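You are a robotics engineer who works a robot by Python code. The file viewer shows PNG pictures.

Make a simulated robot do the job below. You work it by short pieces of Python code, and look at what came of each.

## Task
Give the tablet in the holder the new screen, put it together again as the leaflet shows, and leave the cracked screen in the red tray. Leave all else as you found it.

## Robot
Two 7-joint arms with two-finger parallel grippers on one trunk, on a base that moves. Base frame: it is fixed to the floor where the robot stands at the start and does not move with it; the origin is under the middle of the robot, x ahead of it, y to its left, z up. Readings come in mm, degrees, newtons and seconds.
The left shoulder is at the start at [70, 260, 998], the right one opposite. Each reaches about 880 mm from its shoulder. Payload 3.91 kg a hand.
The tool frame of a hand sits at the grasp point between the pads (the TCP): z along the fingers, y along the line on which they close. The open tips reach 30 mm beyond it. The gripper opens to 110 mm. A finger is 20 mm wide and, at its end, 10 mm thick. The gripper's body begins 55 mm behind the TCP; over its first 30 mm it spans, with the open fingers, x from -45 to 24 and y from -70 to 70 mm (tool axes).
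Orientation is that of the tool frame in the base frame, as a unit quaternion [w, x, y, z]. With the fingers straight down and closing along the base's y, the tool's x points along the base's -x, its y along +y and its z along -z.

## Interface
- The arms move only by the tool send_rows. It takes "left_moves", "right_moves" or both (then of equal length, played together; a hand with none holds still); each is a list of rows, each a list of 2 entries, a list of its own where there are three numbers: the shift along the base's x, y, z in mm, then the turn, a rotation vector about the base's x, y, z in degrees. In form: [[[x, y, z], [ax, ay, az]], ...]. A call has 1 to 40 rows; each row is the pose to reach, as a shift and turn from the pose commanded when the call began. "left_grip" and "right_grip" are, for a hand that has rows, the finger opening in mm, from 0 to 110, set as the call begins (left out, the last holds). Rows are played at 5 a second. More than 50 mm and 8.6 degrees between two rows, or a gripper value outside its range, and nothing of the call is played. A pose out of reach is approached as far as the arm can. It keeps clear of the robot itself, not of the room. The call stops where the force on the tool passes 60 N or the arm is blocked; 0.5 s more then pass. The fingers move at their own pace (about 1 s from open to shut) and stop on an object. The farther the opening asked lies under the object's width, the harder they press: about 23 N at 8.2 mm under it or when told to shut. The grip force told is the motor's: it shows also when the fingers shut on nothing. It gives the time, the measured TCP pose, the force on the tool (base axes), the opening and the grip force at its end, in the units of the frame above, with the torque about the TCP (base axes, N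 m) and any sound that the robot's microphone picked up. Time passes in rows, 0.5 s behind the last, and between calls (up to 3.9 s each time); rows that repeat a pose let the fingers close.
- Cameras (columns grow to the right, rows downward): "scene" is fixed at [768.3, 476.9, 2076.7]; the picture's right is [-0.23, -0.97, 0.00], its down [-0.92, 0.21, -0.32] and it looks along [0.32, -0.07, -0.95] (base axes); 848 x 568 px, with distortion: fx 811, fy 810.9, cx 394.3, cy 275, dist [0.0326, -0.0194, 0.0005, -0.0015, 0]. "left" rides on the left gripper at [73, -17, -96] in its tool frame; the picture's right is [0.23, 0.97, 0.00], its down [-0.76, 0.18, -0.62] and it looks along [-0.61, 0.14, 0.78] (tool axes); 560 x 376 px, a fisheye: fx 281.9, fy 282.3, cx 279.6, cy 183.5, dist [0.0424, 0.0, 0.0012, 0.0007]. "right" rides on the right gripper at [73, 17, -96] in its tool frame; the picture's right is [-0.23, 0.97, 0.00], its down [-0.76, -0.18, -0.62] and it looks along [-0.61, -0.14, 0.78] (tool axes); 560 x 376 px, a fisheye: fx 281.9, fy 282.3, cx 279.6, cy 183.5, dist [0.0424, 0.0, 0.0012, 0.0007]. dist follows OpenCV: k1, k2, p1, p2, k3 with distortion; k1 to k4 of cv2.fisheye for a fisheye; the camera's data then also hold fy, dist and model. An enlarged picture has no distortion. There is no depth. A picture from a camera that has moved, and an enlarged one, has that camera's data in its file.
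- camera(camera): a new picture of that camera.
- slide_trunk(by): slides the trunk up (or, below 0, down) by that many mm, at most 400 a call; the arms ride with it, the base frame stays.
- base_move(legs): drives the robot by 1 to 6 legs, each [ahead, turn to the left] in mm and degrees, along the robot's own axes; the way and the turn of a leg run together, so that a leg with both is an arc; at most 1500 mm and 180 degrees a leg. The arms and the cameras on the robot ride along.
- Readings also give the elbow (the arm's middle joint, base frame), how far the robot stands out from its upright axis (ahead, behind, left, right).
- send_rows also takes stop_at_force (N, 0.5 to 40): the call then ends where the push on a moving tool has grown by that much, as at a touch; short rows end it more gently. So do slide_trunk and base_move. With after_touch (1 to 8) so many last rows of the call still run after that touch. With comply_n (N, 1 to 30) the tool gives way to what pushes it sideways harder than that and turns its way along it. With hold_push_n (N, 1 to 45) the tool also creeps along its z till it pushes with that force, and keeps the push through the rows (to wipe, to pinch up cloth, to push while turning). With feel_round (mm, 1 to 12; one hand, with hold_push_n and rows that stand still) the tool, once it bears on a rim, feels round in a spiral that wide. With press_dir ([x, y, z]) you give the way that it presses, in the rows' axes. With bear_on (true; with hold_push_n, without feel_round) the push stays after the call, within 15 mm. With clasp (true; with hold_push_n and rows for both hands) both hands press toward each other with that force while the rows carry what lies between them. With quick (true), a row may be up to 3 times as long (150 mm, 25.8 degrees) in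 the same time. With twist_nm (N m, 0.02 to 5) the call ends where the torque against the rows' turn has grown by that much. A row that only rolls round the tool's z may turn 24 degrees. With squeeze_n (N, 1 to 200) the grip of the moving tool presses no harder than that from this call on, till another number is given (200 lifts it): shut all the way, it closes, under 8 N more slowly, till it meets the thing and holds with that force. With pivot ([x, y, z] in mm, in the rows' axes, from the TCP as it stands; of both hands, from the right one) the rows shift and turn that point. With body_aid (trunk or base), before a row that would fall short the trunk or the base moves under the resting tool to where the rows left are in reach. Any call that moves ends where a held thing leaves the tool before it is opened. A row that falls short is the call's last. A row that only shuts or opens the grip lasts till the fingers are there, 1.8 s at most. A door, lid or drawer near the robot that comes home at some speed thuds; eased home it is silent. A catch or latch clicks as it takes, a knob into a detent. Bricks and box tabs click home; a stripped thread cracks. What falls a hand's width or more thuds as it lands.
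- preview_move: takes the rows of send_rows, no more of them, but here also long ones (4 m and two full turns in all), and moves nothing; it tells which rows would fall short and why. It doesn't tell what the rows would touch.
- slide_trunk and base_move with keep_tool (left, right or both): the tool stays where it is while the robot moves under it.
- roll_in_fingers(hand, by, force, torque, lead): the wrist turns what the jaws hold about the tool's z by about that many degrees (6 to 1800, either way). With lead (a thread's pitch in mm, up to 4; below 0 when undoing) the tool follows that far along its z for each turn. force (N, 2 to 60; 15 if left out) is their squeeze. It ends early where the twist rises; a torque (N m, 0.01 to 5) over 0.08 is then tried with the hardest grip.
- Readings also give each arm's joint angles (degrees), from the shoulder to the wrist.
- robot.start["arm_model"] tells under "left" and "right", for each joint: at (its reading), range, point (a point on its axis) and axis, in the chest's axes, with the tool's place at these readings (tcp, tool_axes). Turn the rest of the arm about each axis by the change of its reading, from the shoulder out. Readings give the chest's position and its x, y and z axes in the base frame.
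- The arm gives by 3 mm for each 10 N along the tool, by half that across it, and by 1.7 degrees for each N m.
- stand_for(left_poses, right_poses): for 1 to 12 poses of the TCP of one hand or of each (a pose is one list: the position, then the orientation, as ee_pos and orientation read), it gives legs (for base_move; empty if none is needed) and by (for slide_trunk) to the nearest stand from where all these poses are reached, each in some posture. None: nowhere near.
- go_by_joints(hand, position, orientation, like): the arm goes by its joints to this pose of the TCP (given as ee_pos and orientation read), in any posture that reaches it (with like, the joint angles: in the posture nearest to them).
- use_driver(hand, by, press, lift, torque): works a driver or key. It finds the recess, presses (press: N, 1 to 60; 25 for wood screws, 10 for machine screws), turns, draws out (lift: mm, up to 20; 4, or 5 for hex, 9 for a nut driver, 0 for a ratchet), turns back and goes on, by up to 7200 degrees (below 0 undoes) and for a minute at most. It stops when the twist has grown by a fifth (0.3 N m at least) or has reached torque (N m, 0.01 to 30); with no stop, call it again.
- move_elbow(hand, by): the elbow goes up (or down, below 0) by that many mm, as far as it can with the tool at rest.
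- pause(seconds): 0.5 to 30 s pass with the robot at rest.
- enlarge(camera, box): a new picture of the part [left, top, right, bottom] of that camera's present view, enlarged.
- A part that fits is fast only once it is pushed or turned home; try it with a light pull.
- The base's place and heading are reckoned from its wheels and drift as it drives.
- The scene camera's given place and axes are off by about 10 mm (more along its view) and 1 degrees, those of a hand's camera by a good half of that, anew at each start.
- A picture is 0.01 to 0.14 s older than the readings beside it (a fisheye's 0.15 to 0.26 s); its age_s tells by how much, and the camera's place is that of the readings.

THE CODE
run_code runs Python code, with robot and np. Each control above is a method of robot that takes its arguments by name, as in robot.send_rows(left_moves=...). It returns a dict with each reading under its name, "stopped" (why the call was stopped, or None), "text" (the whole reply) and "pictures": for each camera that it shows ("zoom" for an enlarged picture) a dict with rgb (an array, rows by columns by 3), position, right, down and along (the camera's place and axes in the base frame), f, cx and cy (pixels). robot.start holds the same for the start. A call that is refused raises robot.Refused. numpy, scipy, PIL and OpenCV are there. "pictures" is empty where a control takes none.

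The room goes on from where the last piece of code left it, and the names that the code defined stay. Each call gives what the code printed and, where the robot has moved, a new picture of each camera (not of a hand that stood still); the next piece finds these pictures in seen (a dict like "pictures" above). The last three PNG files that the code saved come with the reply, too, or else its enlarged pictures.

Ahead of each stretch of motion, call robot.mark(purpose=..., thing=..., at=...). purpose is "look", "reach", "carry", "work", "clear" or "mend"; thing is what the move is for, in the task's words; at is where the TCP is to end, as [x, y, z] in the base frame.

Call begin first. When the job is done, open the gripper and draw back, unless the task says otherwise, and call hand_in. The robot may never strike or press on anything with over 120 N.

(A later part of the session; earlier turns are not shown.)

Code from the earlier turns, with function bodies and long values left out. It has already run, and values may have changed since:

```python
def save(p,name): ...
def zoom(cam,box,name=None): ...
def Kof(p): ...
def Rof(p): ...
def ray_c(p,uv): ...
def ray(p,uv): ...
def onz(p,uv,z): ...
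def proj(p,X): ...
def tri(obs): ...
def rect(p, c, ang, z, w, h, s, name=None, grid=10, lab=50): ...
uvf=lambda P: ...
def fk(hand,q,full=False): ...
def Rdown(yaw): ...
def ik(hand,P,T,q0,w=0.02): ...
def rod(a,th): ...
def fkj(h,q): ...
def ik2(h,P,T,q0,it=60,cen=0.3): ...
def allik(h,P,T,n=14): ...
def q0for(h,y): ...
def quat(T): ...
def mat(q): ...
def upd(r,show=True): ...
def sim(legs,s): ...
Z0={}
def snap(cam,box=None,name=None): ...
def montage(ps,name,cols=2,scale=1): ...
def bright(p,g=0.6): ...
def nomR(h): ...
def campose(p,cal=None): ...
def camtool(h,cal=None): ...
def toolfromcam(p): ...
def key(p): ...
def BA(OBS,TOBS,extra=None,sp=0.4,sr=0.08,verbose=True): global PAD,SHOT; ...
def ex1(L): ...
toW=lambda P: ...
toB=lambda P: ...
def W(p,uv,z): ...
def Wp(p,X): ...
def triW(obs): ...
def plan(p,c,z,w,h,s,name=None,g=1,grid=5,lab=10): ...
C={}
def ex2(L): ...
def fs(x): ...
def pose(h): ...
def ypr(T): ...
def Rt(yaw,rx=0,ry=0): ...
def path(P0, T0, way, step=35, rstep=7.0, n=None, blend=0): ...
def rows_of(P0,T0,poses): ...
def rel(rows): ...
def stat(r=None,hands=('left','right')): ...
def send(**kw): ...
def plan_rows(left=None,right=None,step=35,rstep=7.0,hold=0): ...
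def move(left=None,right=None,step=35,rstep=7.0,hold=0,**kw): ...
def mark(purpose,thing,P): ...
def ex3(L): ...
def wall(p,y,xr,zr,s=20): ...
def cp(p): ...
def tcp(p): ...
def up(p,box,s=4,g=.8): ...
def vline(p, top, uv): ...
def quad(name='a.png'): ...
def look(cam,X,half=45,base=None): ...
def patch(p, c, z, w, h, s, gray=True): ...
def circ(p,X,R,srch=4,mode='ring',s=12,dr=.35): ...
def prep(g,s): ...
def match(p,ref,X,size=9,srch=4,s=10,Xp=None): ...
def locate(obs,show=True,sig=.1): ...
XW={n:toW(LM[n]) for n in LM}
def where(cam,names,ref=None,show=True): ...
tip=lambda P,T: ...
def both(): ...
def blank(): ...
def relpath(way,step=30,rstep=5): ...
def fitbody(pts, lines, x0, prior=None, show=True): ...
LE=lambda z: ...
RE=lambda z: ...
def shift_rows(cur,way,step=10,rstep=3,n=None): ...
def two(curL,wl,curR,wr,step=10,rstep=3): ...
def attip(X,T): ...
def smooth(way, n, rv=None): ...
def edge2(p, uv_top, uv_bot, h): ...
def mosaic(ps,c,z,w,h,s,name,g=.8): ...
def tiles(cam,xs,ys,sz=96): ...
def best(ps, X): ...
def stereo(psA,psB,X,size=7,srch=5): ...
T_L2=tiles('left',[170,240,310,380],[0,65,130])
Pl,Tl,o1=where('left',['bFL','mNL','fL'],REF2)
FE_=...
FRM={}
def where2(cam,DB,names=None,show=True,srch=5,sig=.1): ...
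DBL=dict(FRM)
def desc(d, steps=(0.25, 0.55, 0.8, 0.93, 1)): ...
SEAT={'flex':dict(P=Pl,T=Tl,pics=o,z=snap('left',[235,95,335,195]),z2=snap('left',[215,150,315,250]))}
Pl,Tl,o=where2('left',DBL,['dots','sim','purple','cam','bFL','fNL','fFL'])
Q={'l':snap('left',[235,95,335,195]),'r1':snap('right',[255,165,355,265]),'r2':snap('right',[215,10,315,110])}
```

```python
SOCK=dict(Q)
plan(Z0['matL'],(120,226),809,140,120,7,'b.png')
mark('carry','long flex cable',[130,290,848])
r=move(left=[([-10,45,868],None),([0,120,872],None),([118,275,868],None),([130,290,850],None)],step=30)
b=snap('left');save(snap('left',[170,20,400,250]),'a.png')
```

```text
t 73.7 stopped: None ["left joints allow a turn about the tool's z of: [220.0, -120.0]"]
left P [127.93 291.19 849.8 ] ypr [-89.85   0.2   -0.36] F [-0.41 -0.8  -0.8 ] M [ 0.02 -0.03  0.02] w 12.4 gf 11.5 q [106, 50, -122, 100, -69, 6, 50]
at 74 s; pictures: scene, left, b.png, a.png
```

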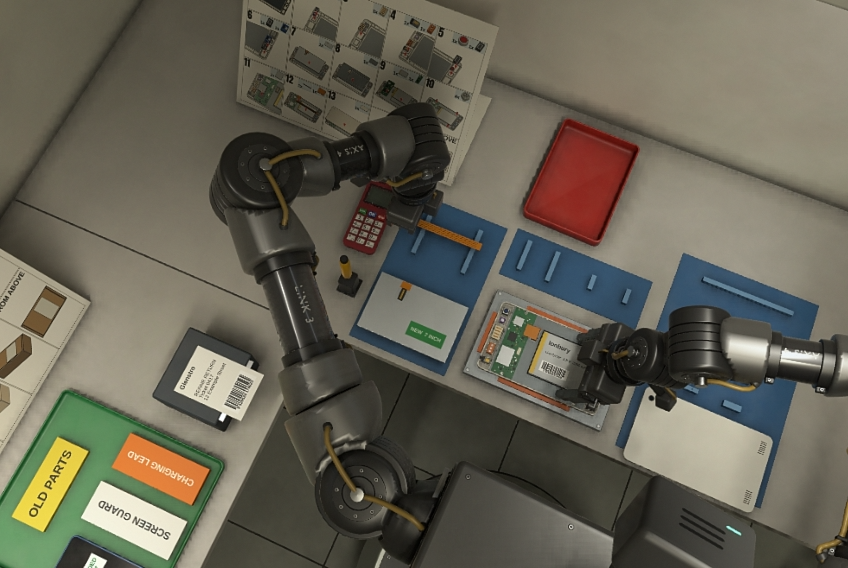

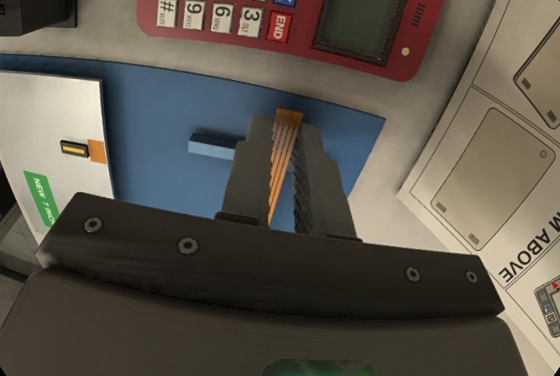

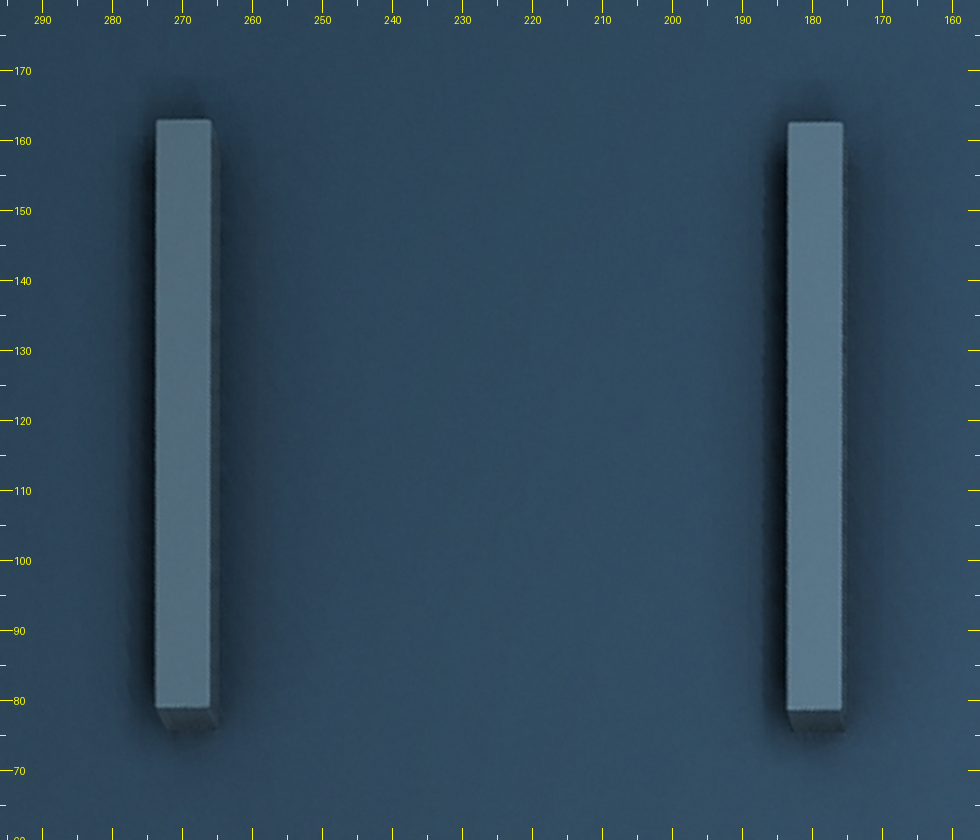

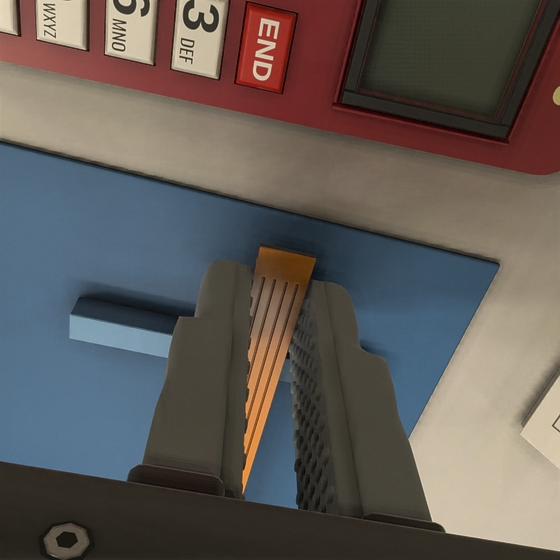

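```python
U1={'rail':snap('left',[170,105,260,195]),'cor':snap('left',[335,75,425,165]),'con':snap('left',[40,105,130,195]),'scr':snap('left',[55,35,145,125]),'key':snap('left',[210,0,310,100]),'scr2':snap('left',[10,150,110,250])}
montage([bright(U1[k],.8) for k in U1],'a.png',3)
save(Z0['matL'],'b.png');save(Z0['scr'],'c.png')
```

```text
at 74 s; pictures: a.png, b.png, c.png
```

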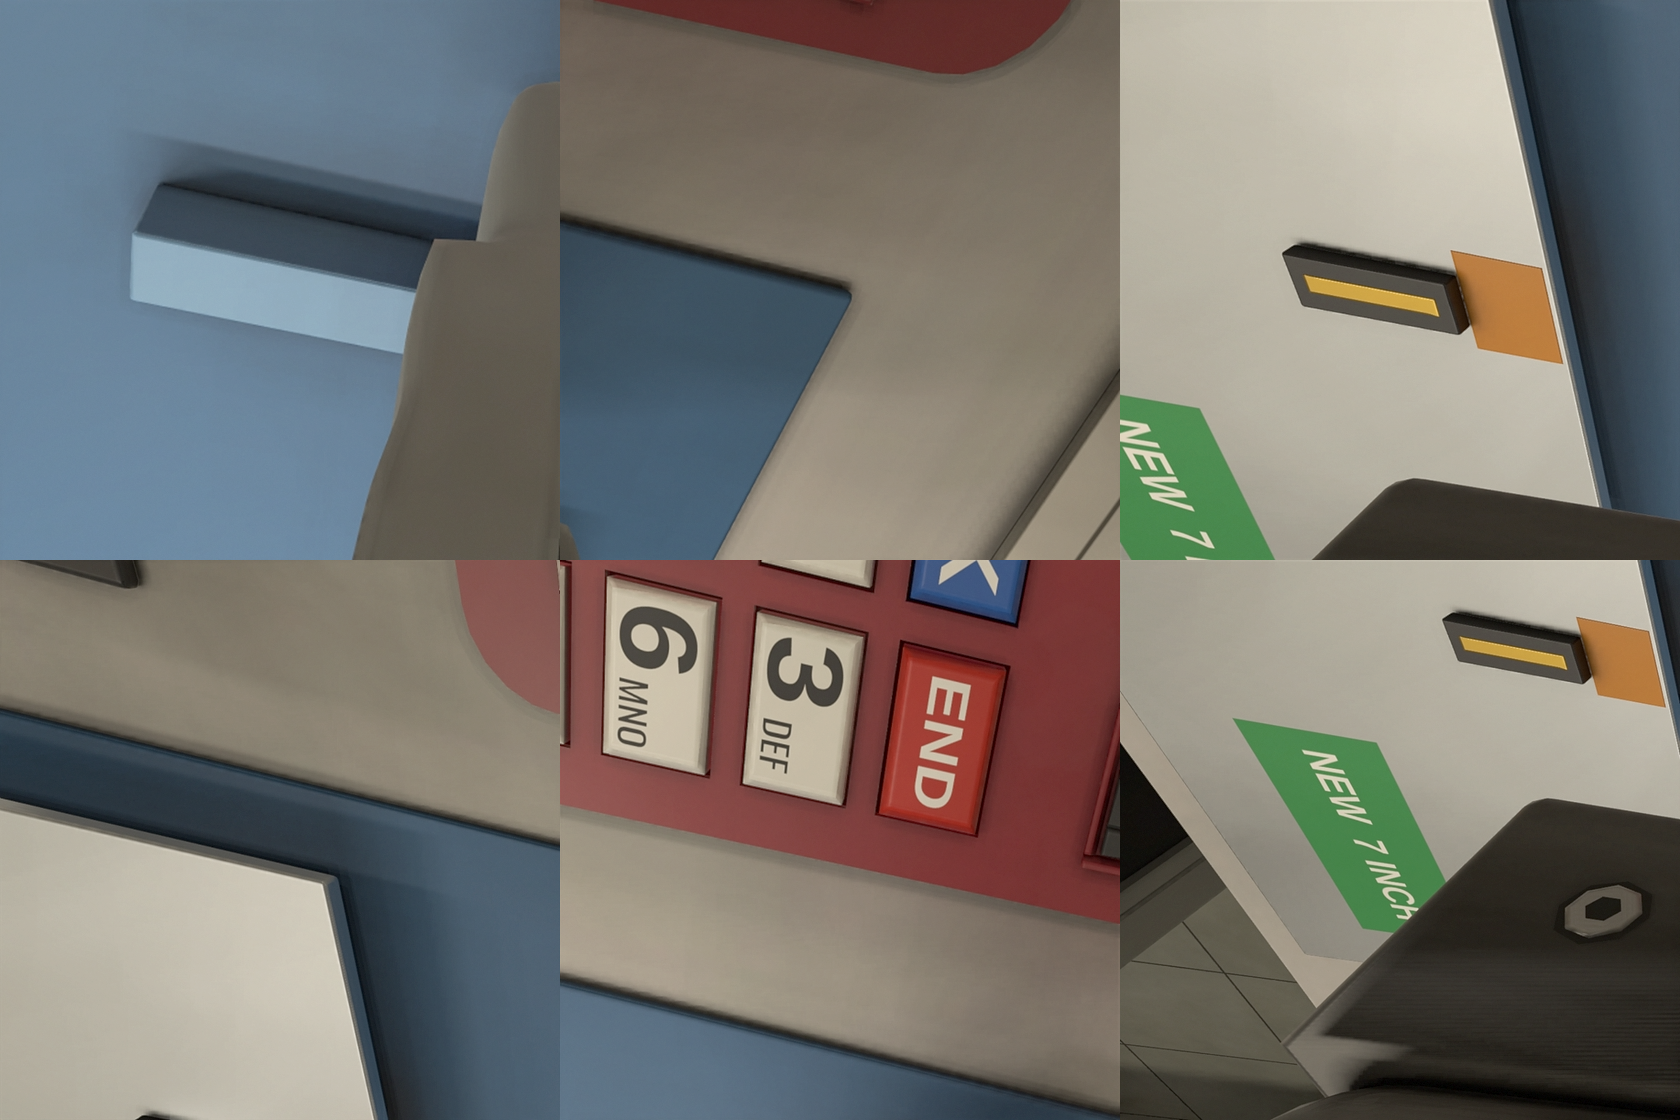

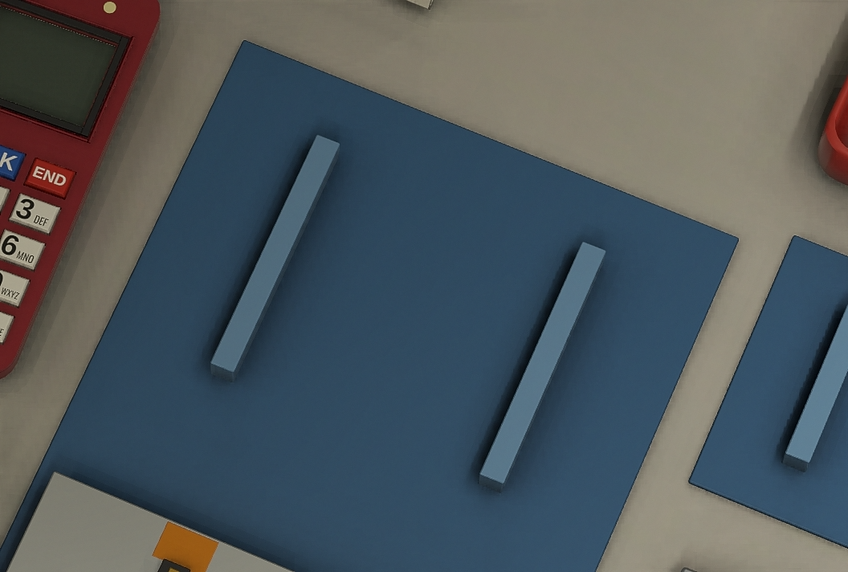

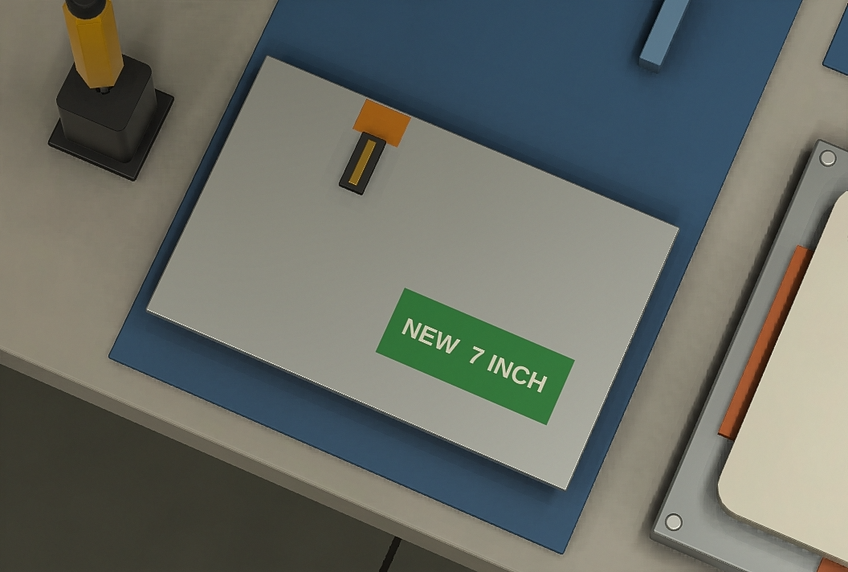

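```python
Xc=W(Z0['matL'],(244,41),799.7)[0];Xr=W(Z0['matL'],(210.5,363),809)[0];Xs=W(Z0['scr'],(267,56),811.5)[0];print(Xc,Xr,Xs)
Pl,Tl=locate([(U1['cor'],(292,294),Xc),(U1['rail'],(131,235),Xr),(U1['scr'],(329,323),Xs)],sig=.4)
bt=W(U1['rail'],(160,184),799.7)[0];print('rail foot',bt,'top',vline(U1['rail'],bt,(131,235)))
print('screen corner',triW([(U1['scr'],(329,323)),(Z0['scr'],(267,56))]),'label',triW([(U1['scr2'],(257,182)),(Z0['scr'],(404,288))]),triW([(U1['scr2'],(257,182)),(C['l_scr'],(0,0))])[1])
for a,b in(((162,253),(339,184)),((322,280),(364,132)),((340,334),(385,140)),((181,305),(361,193))): print('con',triW([(U1['con'],a),(Z0['scr'],b)]))
print('tab',triW([(U1['con'],(422,268)),(Z0['scr'],(367,99))]));blank()
```

```text
[187.35 309.14 799.7 ] [ 78.9  273.66 809.  ] [ 26.08 302.85 811.5 ]
left TCP [128.67 291.76 847.16] ypr [-89.73   0.05  -0.39] tip [128.88 291.79 817.16] corr [ 0.   -0.   -0.03 -0.4  -0.02 -0.5 ] res [0.45 0.4  0.24]
rail foot [ 79.13 273.86 799.7 ] top [ 78.9  273.94 810.07]
screen corner (array([ 26.17, 302.78, 811.39]), [0.11, 0.11]) label (array([-32.04, 225.18, 811.85]), [0.05, 0.05]) [20.13, 20.13]
con (array([ -7.67, 260.39, 814.63]), [0.06, 0.06])
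con (array([ 12.83, 260.42, 814.48]), [0.49, 0.49])
con (array([ 13.26, 252.13, 815.04]), [0.02, 0.02])
con (array([ -7.65, 252.05, 814.92]), [0.02, 0.02])
tab (array([ 25.23, 264.39, 812.2 ]), [0.16, 0.16])
at 74 s; pictures: n.png
```

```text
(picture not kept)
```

```python
DBM={'railI':(U1['rail'],np.array([78.9,271,809.7]),9),'matc':(U1['cor'],Xc,9),'END':(U1['key'],W(U1['key'],(380,180),818)[0],12)}
r=send(left_moves=desc([0,0,-9.3],(.35,.65,.88,1)),stop_at_force=2)
Pl,Tl,o=where2('left',DBM,['railI','matc'],sig=.2)
PARK={'flex':dict(P=Pl,T=Tl,pics=o,z=snap('left',[235,95,335,195]))}
mark('clear','long flex cable',[129,292,868])
r=send(left_moves=rel([[[0,0,0]],[[0,0,0]],[[0,0,0]],[[0,0,4]],[[0,0,14]],[[0,0,28]]]),left_grip=28)
save(snap('left',[170,20,400,250]),'a.png')
mark('reach','bridge connector',[26,38.6,864])
r=move(left=[([110,260,880],None),([32,55,878],None),([26.1,38.6,863],Rt(-90))],step=35)
Pl,Tl,o=where2('left',DBL,['dots','sim','purple','cam','bFL','fNL','fFL'])
T_L3=tiles('left',[190,270],[30,105]);montage([bright(p,.8) for p in T_L3],'b.png',2)
```

```text
t 74.7 stopped: None ["left joints allow a turn about the tool's z of: [220.0, -120.0]"]
left P [128.9  290.04 842.1 ] ypr [-89.85   0.2   -0.36] F [-0.06 -0.42  0.2 ] M [-0.02 -0.01 -0.01] w 12.4 gf 11.6 q [107, 50, -124, 101, -67, 6, 51]
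left TCP [128.78 290.48 840.66] ypr [-89.8    0.04  -0.37] tip [128.97 290.5  810.66] corr [ 0.    0.   -0.   -0.41  0.43  0.39] res [0.02 0.02]
  ncc {'railI': 0.99, 'matc': 0.99}
t 76.8 stopped: None ["left joints allow a turn about the tool's z of: [220.0, -120.0]"]
left P [128.1  290.95 869.  ] ypr [-89.75   0.1   -0.31] F [0.17 0.62 0.2 ] M [-0.02  0.01  0.  ] w 27.8 gf 0.0 q [110, 50, -123, 102, -70, 8, 52]
t 79.0 stopped: None ["left joints allow a turn about the tool's z of: [270.0, -70.0]"]
left P [ 25.52  40.14 863.1 ] ypr [-89.6    0.31  -0.15] F [ 0.2 -0.1  0. ] M [-0.01 -0.02 -0.01] w 27.8 gf 0.1 q [103, 21, -111, 125, -70, 1, 104]
left TCP [ 26.2   40.4  863.88] ypr [-89.68   0.41  -0.12] tip [ 26.27  40.61 833.88] corr [ 0.04 -0.01 -0.05  0.07  1.38  2.76] res [0.02 0.09 0.09 0.12 0.27 0.05 0.12]
  ncc {'dots': 0.77, 'sim': 0.97, 'purple': 0.91, 'cam': 0.72, 'bFL': 0.89, 'fNL': 0.87, 'fFL': 0.91}
at 79 s; pictures: scene, left, a.png, b.png
```

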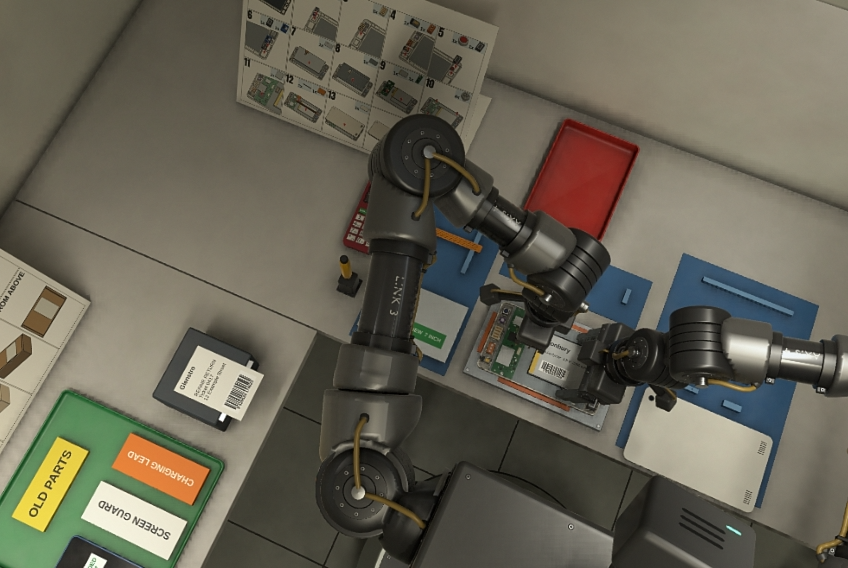

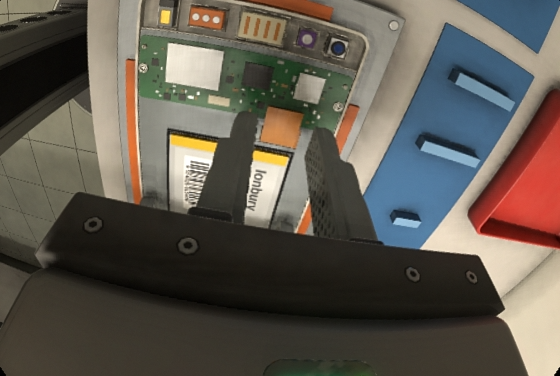

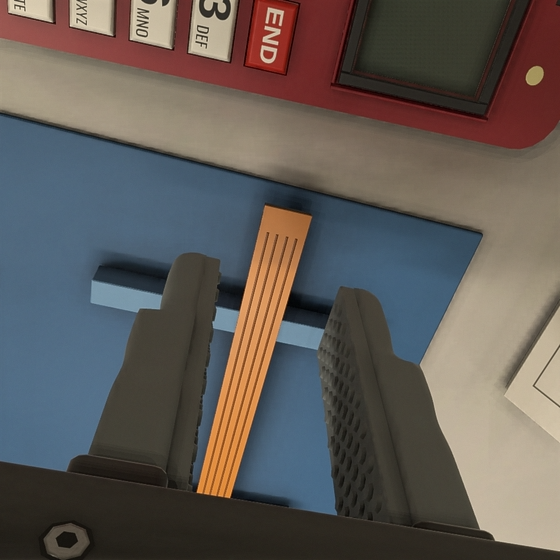

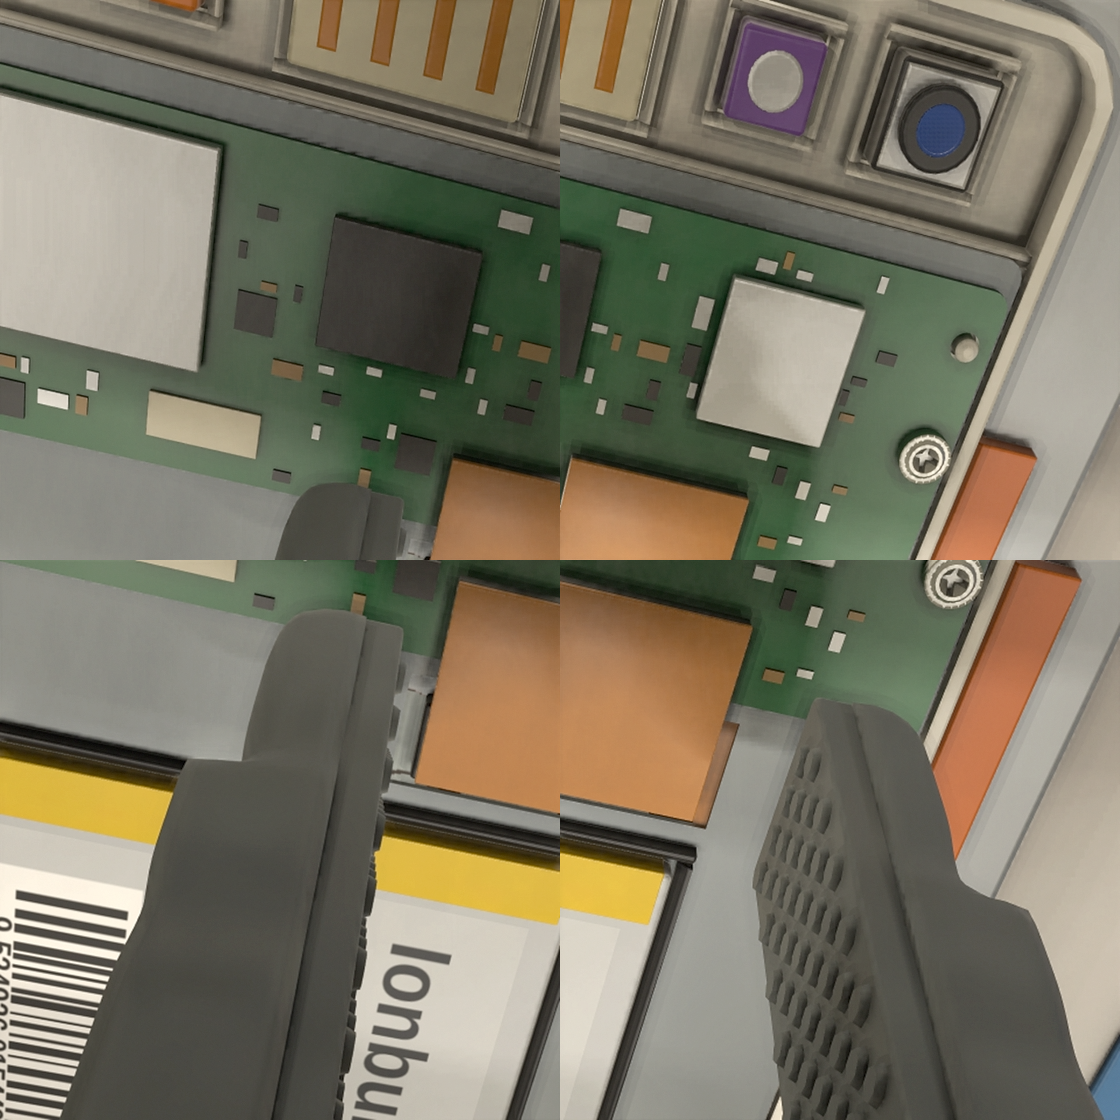

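```python
r=upd(robot.pause(seconds=.5),False);stat(r)
Pl,Tl,o=where2('left',DBL,['dots','sim','purple','cam','bFL','fNL','fFL'])
T_L3=tiles('left',[190,270],[30,105])
mosaic([T_L3[k] for k in(0,1,2,3)],(26,40),819.85,50,50,16,'a.png')
for n,X,sz in [('dots',(-24,88.6,817),(8,16)),('purple',(27,88.7,817.5),6),('cam',(44,88.6,819),6),('bridge',(36,49,819.85),6),('board',(46,47,816),8),('white',(42,57,817.8),6),('screwFL',(54.3,57.6,817.6),7),('pin',(54,69.5,817),4),('tape',(33,13,819),6)]:
    print(n,*stereo(T_L2,[look('left',np.array(X,float))],X,sz,2))
```

```text
t 79.5 stopped: None []
left P [ 25.67  40.62 863.2 ] ypr [-89.6   0.2  -0.1] F [ 0.12 -0.16 -0.2 ] M [ 0.03 -0.01 -0.01] w 27.8 gf 0.1 q [103, 21, -111, 125, -70, 1, 104]
right P [ -1.13 -49.58 848.  ] ypr [89.84 22.54 -0.17] F [-1.54  0.23 18.6 ] M [0.05 0.24 0.01] w 88.2 gf 0.0 q [92, 5, -103, 114, -56, -9, 105]
left TCP [ 25.88  39.3  862.06] ypr [-89.7    0.29  -0.12] tip [ 25.94  39.46 832.06] corr [ 0.03 -0.01 -0.03 -0.4  -0.13  0.79] res [0.04 0.11 0.08 0.15 0.26 0.05 0.1 ]
  ncc {'dots': 0.78, 'sim': 0.97, 'purple': 0.9, 'cam': 0.72, 'bFL': 0.89, 'fNL': 0.87, 'fFL': 0.91}
dots [-24.01  88.65 817.14] 0.77 0.04
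purple [ 26.99  88.78 817.49] 0.92 0.08
cam [ 43.95  88.6  819.1 ] 0.73 0.01
bridge [ 35.91  49.25 819.85] 0.8 0.24
board [ 45.04  47.78 817.78] 0.95 0.12
white [ 41.66  57.23 818.49] 0.96 0.02
screwFL [ 53.75  57.94 818.5 ] 0.79 0.06
pin [ 53.63  69.7  817.6 ] 0.86 0.07
tape [ 28.22  19.5  830.58] 0.33 0.57
at 80 s; pictures: scene, a.png
```

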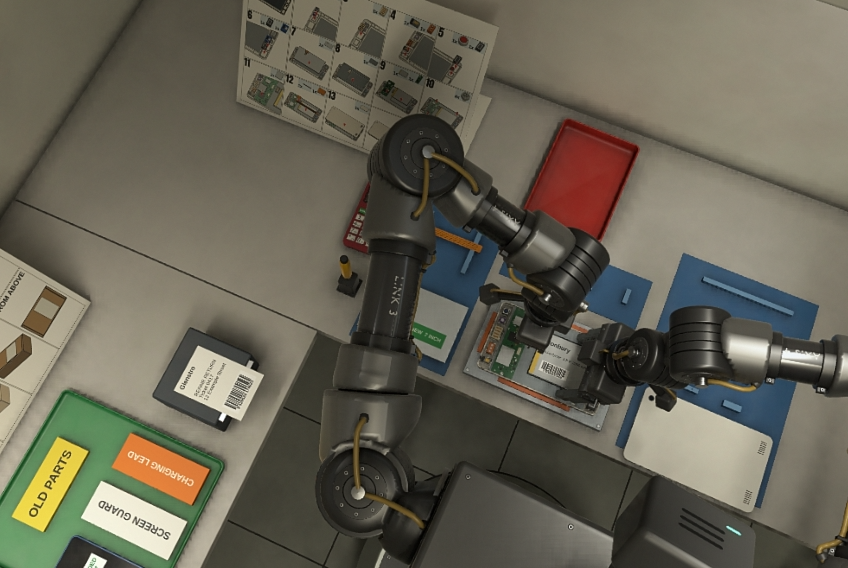

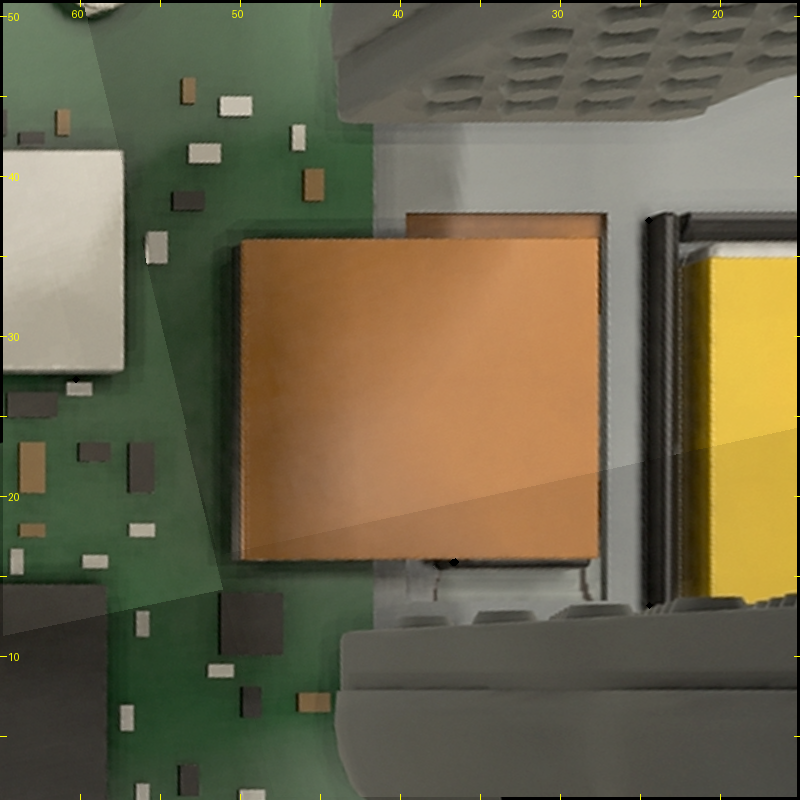

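```python
def desc(d,steps=(.25,.55,.8,.93,1),hold=2,rot=(0,0,0)):
    d=np.array(d,float);return rel([[[d[0]*min(1,2*t),d[1]*min(1,2*t),d[2]*t],np.array(rot)*min(1,2*t)] for t in list(steps)+[1]*hold])
LN=['dots','sim','purple','cam','bFL','fNL','fFL']
d=np.array([26.1,34.4,817.4])-tip(Pl,Tl)
mark('reach','bridge connector',[26.1,34.4,847.4])
r=send(left_moves=desc(d,rot=(-.25,.1,-.3)),stop_at_force=3)
Pl,Tl,o=where2('left',DBL,LN)
montage([bright(snap('left',[225,85,345,205]),.8),bright(snap('right',[225,175,325,275]),.8)],'a.png')
```

```text
t 81.1 stopped: None ["left joints allow a turn about the tool's z of: [270.0, -70.0]"]
left P [ 26.46  34.49 848.8 ] ypr [-90.11  -0.1    0.31] F [-0.72 -0.53  0.2 ] M [ 0.02  0.   -0.01] w 27.8 gf 0.0 q [102, 20, -113, 124, -68, 0, 103]
left TCP [ 27.6   33.34 847.42] ypr [-90.22   0.05   0.33] tip [ 27.43  33.37 817.42] corr [ 0.03 -0.04 -0.01 -1.18 -0.7   1.66] res [0.05 0.09 0.07 0.17 0.28 0.06 0.05]
  ncc {'dots': 0.79, 'sim': 0.96, 'purple': 0.91, 'cam': 0.72, 'bFL': 0.92, 'fNL': 0.78, 'fFL': 0.91}
at 81 s; pictures: scene, left, a.png
```

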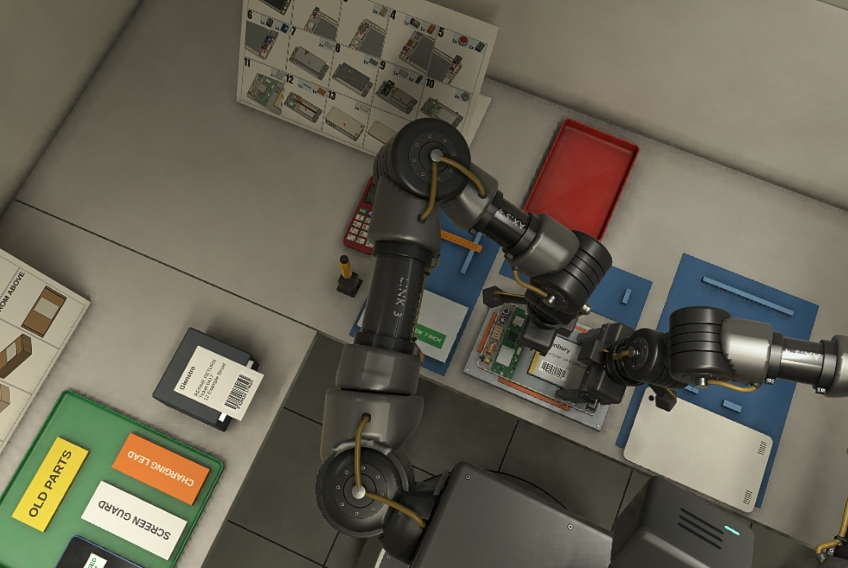

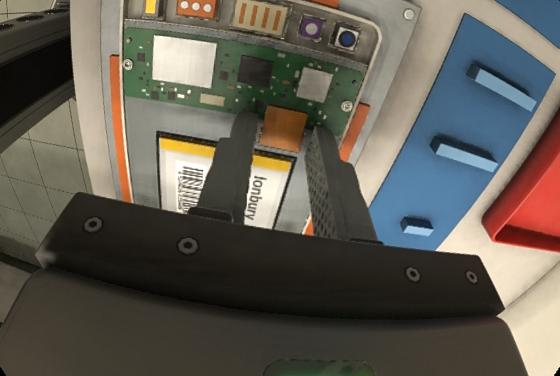

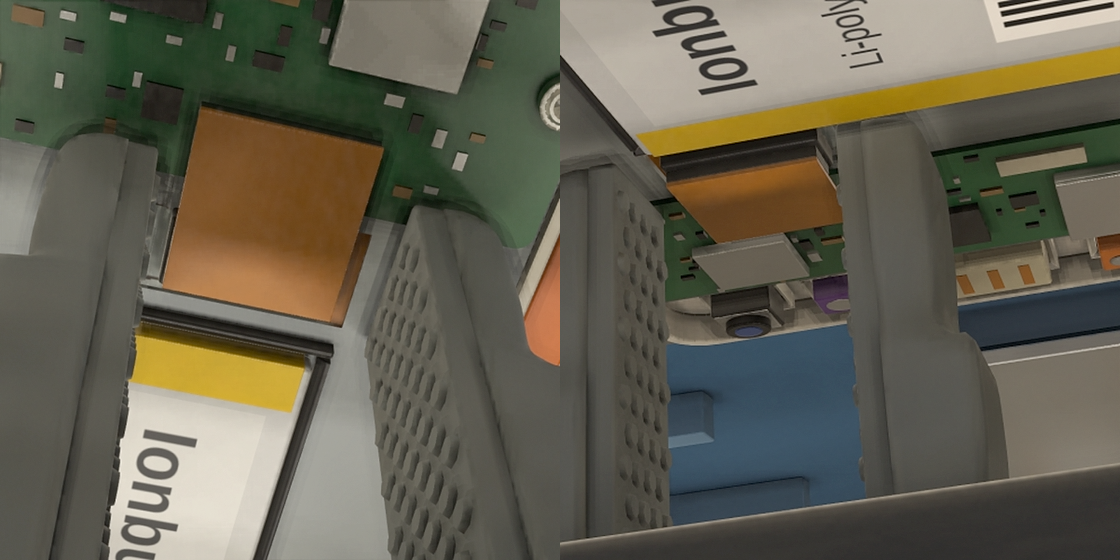

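```python
mark('work','bridge connector',[26.1,34.4,858])
r=send(left_moves=rel([[[-1.2,.8,0],[0,-.2,.1]]]*6),left_grip=0,squeeze_n=12)
Pl,Tl,o=where2('left',DBL,LN)
SEAT['bridge']=dict(P=Pl,T=Tl,pics=o,z=snap('left',[235,90,335,190]))
r=send(left_moves=rel([[[0,0,z]] for z in (.8,1.8,3,4.2,5.5,8,12,14)]))
Q={'l0':SEAT['bridge']['z'],'l':snap('left',[235,90,335,190]),'r1':snap('right',[225,175,325,275])}
montage([bright(Q[k],.7) for k in Q],'a.png',3)
```

```text
t 82.4 stopped: None ["left joints allow a turn about the tool's z of: [270.0, -70.0]"]
left P [ 24.69  34.19 847.4 ] ypr [-90.11   0.05  -0.15] F [2.07 0.9  1.8 ] M [ 0.02 -0.02  0.04] w 20.9 gf 11.7 q [102, 20, -113, 124, -68, -1, 104]
left TCP [ 25.75  33.42 847.1 ] ypr [-90.14   0.05  -0.27] tip [ 25.89  33.44 817.1 ] corr [ 0.03 -0.01 -0.04 -0.03 -0.48  0.68] res [0.04 0.12 0.07 0.11 0.21 0.07 0.1 ]
  ncc {'dots': 0.8, 'sim': 0.97, 'purple': 0.9, 'cam': 0.76, 'bFL': 0.94, 'fNL': 0.8, 'fFL': 0.91}
t 84.4 stopped: None ["left joints allow a turn about the tool's z of: [270.0, -60.0]"]
left P [ 24.93  33.87 862.3 ] ypr [-90.21  -0.05  -0.1 ] F [ 0.11 -0.66 -0.9 ] M [-0.01 -0.04 -0.02] w 19.8 gf 11.6 q [104, 20, -112, 125, -69, 1, 105]
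at 84 s; pictures: scene, left, a.png
```

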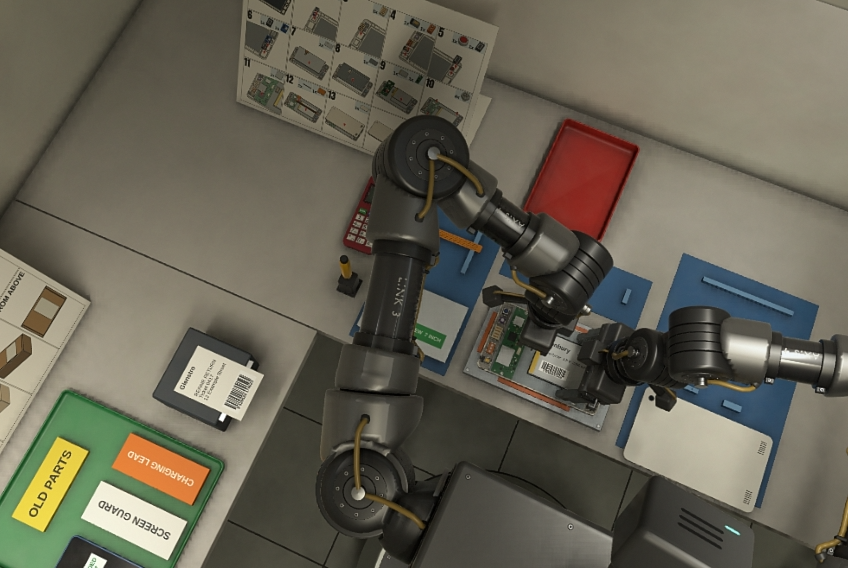

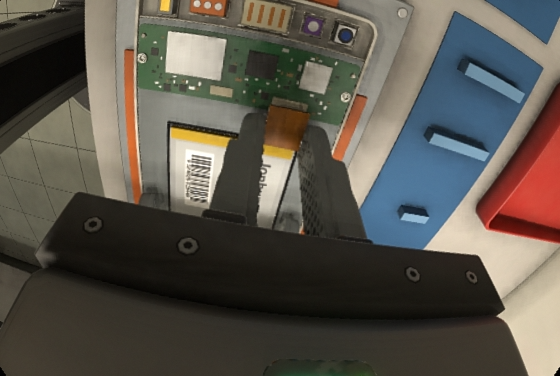

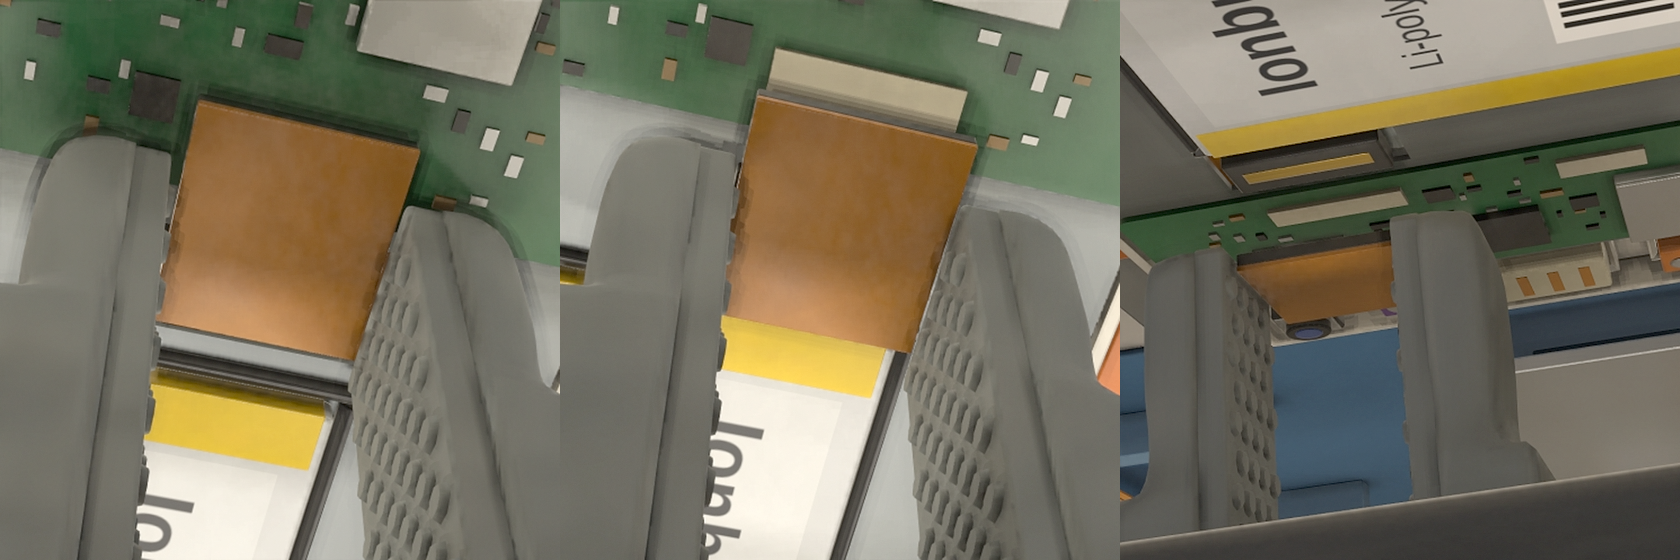

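```python
SOCK['bridge']=dict(Q)
mark('carry','bridge connector',[91,179.6,841])
r=move(left=[([30,55,872],Rt(-98)),([88,172,870],Rt(-180)),([91,179.6,851],None)],step=30,rstep=8,hold=2)
V1={'a':snap('left',[190,0,380,200])};save(V1['a'],'a.png')
```

```text
t 87.5 stopped: None ["left joints allow a turn about the tool's z of: [160.0, -190.0]"]
left P [ 92.21 181.74 848.5 ] ypr [-179.82    0.07    0.14] F [ 0.12 -0.16 -0.3 ] M [ 0.01 -0.   -0.01] w 19.8 gf 11.8 q [106, 40, -122, 114, -66, 3, -16]
at 88 s; pictures: scene, left, a.png
```

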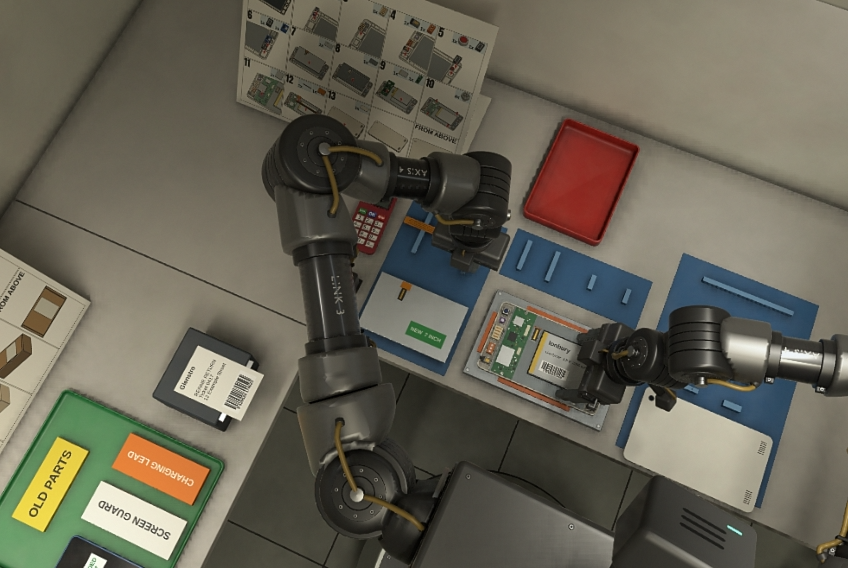

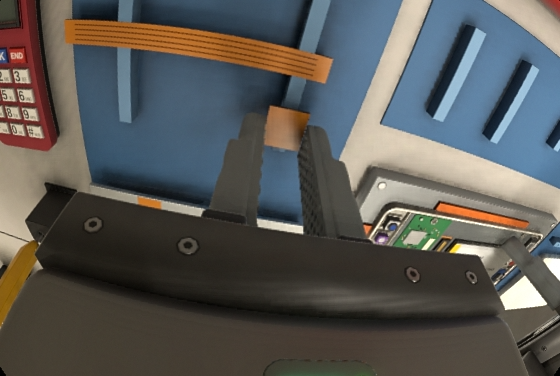

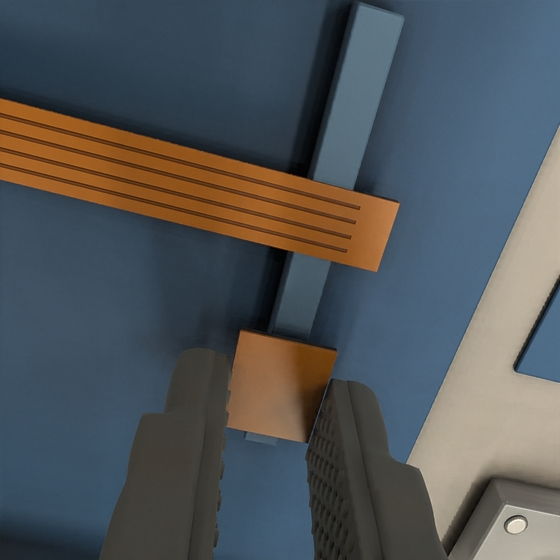

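```python
b=snap('left');V1['b']=look('left',XW['bFL'],base=b);V1['m']=look('left',XW['mNL'],base=b);V1['r']=look('left',np.array([79,270,809.7]),base=b);V1['f']=look('left',np.array([129,172,810]),base=b)
print(Wp(V1['r'],[78.9,273.8,809.7]))
Pl,Tl=locate([(V1['a'],(515,524),XW['bFL']),(V1['a'],(514,372),XW['mNL']),(V1['r'],match(V1['r'],U1['rail'],np.array([79,270,809.7]),(9,6))[0],np.array([79,270,809.7]))],sig=.3)
montage([V1[k] for k in 'bmrf'],'a.png',4,.7)
plan(V1['a'],(120,180),809.7,50,100,8,'b.png');
```

```text
[[280.58 300.66]]
left TCP [ 92.22 180.67 848.05] ypr [-179.77   -0.01   -0.02] tip [ 92.24 180.67 818.05] corr [-0.02  0.01 -0.04 -0.09  0.33  0.98] res [0.2  0.27 0.3 ]
at 88 s; pictures: a.png, b.png
```

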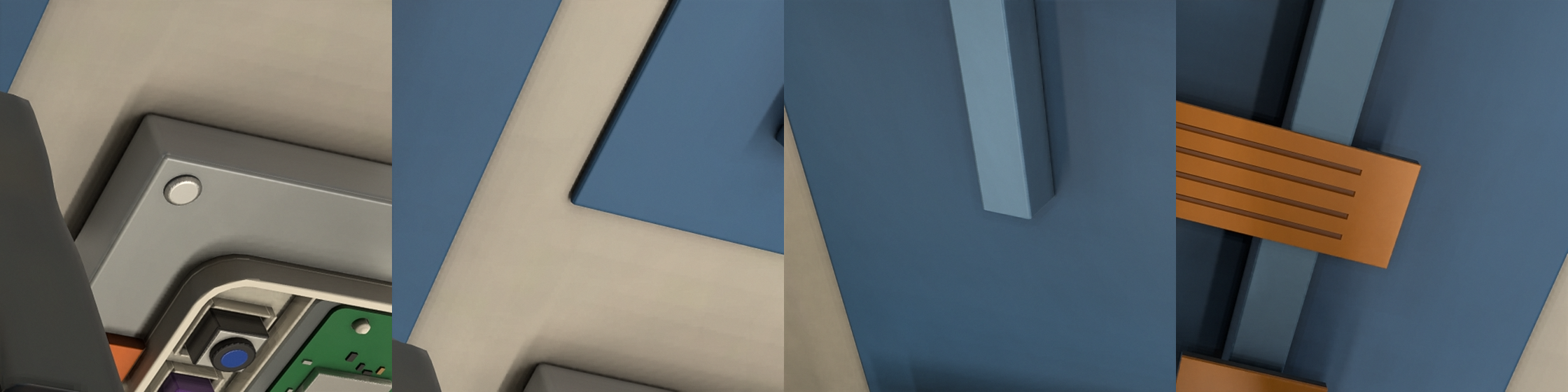

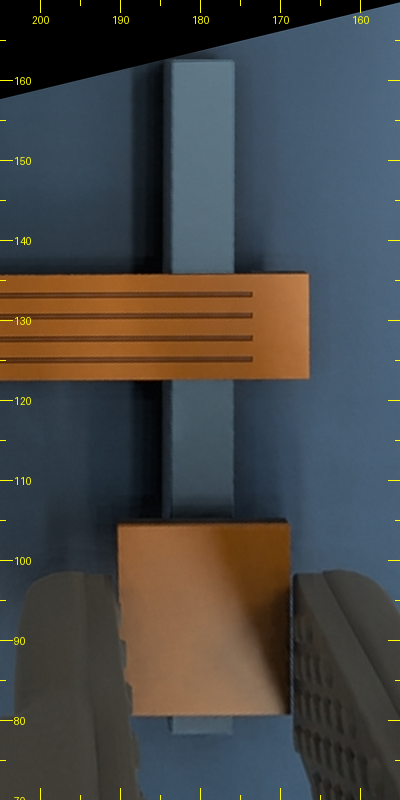

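```python
DBB={'bFL':(V1['b'],XW['bFL'],9),'mNL':(V1['m'],XW['mNL'],9),'railI':(V1['r'],np.array([79,270,809.7]),10),'railE':(V1['a'],np.array([162.5,179.8,809.7]),(10,5))}
r=send(left_moves=desc([0,-.9,-8.8],(.3,.55,.72,.85,.93,1)),stop_at_force=2)
Pl,Tl,o=where2('left',DBB,sig=.15)
PARK['bridge']=dict(P=Pl,T=Tl,pics=o,z=snap('left',[235,90,335,190]))
montage([bright(PARK['bridge']['z'],.7),bright(snap('left',[0,170,110,330]),.7)],'a.png')
save(Z0['drv'],'b.png')
```

```text
t 89.3 stopped: None ["left joints allow a turn about the tool's z of: [160.0, -190.0]"]
left P [ 91.03 179.63 841.5 ] ypr [-179.82    0.11    0.04] F [ 0.69 -1.61 -0.2 ] M [ 0.03 -0.02 -0.02] w 19.8 gf 11.9 q [105, 40, -122, 114, -65, 2, -16]
left TCP [ 91.94 179.11 841.37] ypr [-179.75    0.03    0.21] tip [ 91.82 179.12 811.37] corr [0.03 0.   0.04 0.37 0.09 1.4 ] res [0.04 0.05 0.08]
  ncc {'bFL': 0.99, 'mNL': 0.99, 'railI': 0.99}
at 89 s; pictures: scene, left, a.png, b.png
```

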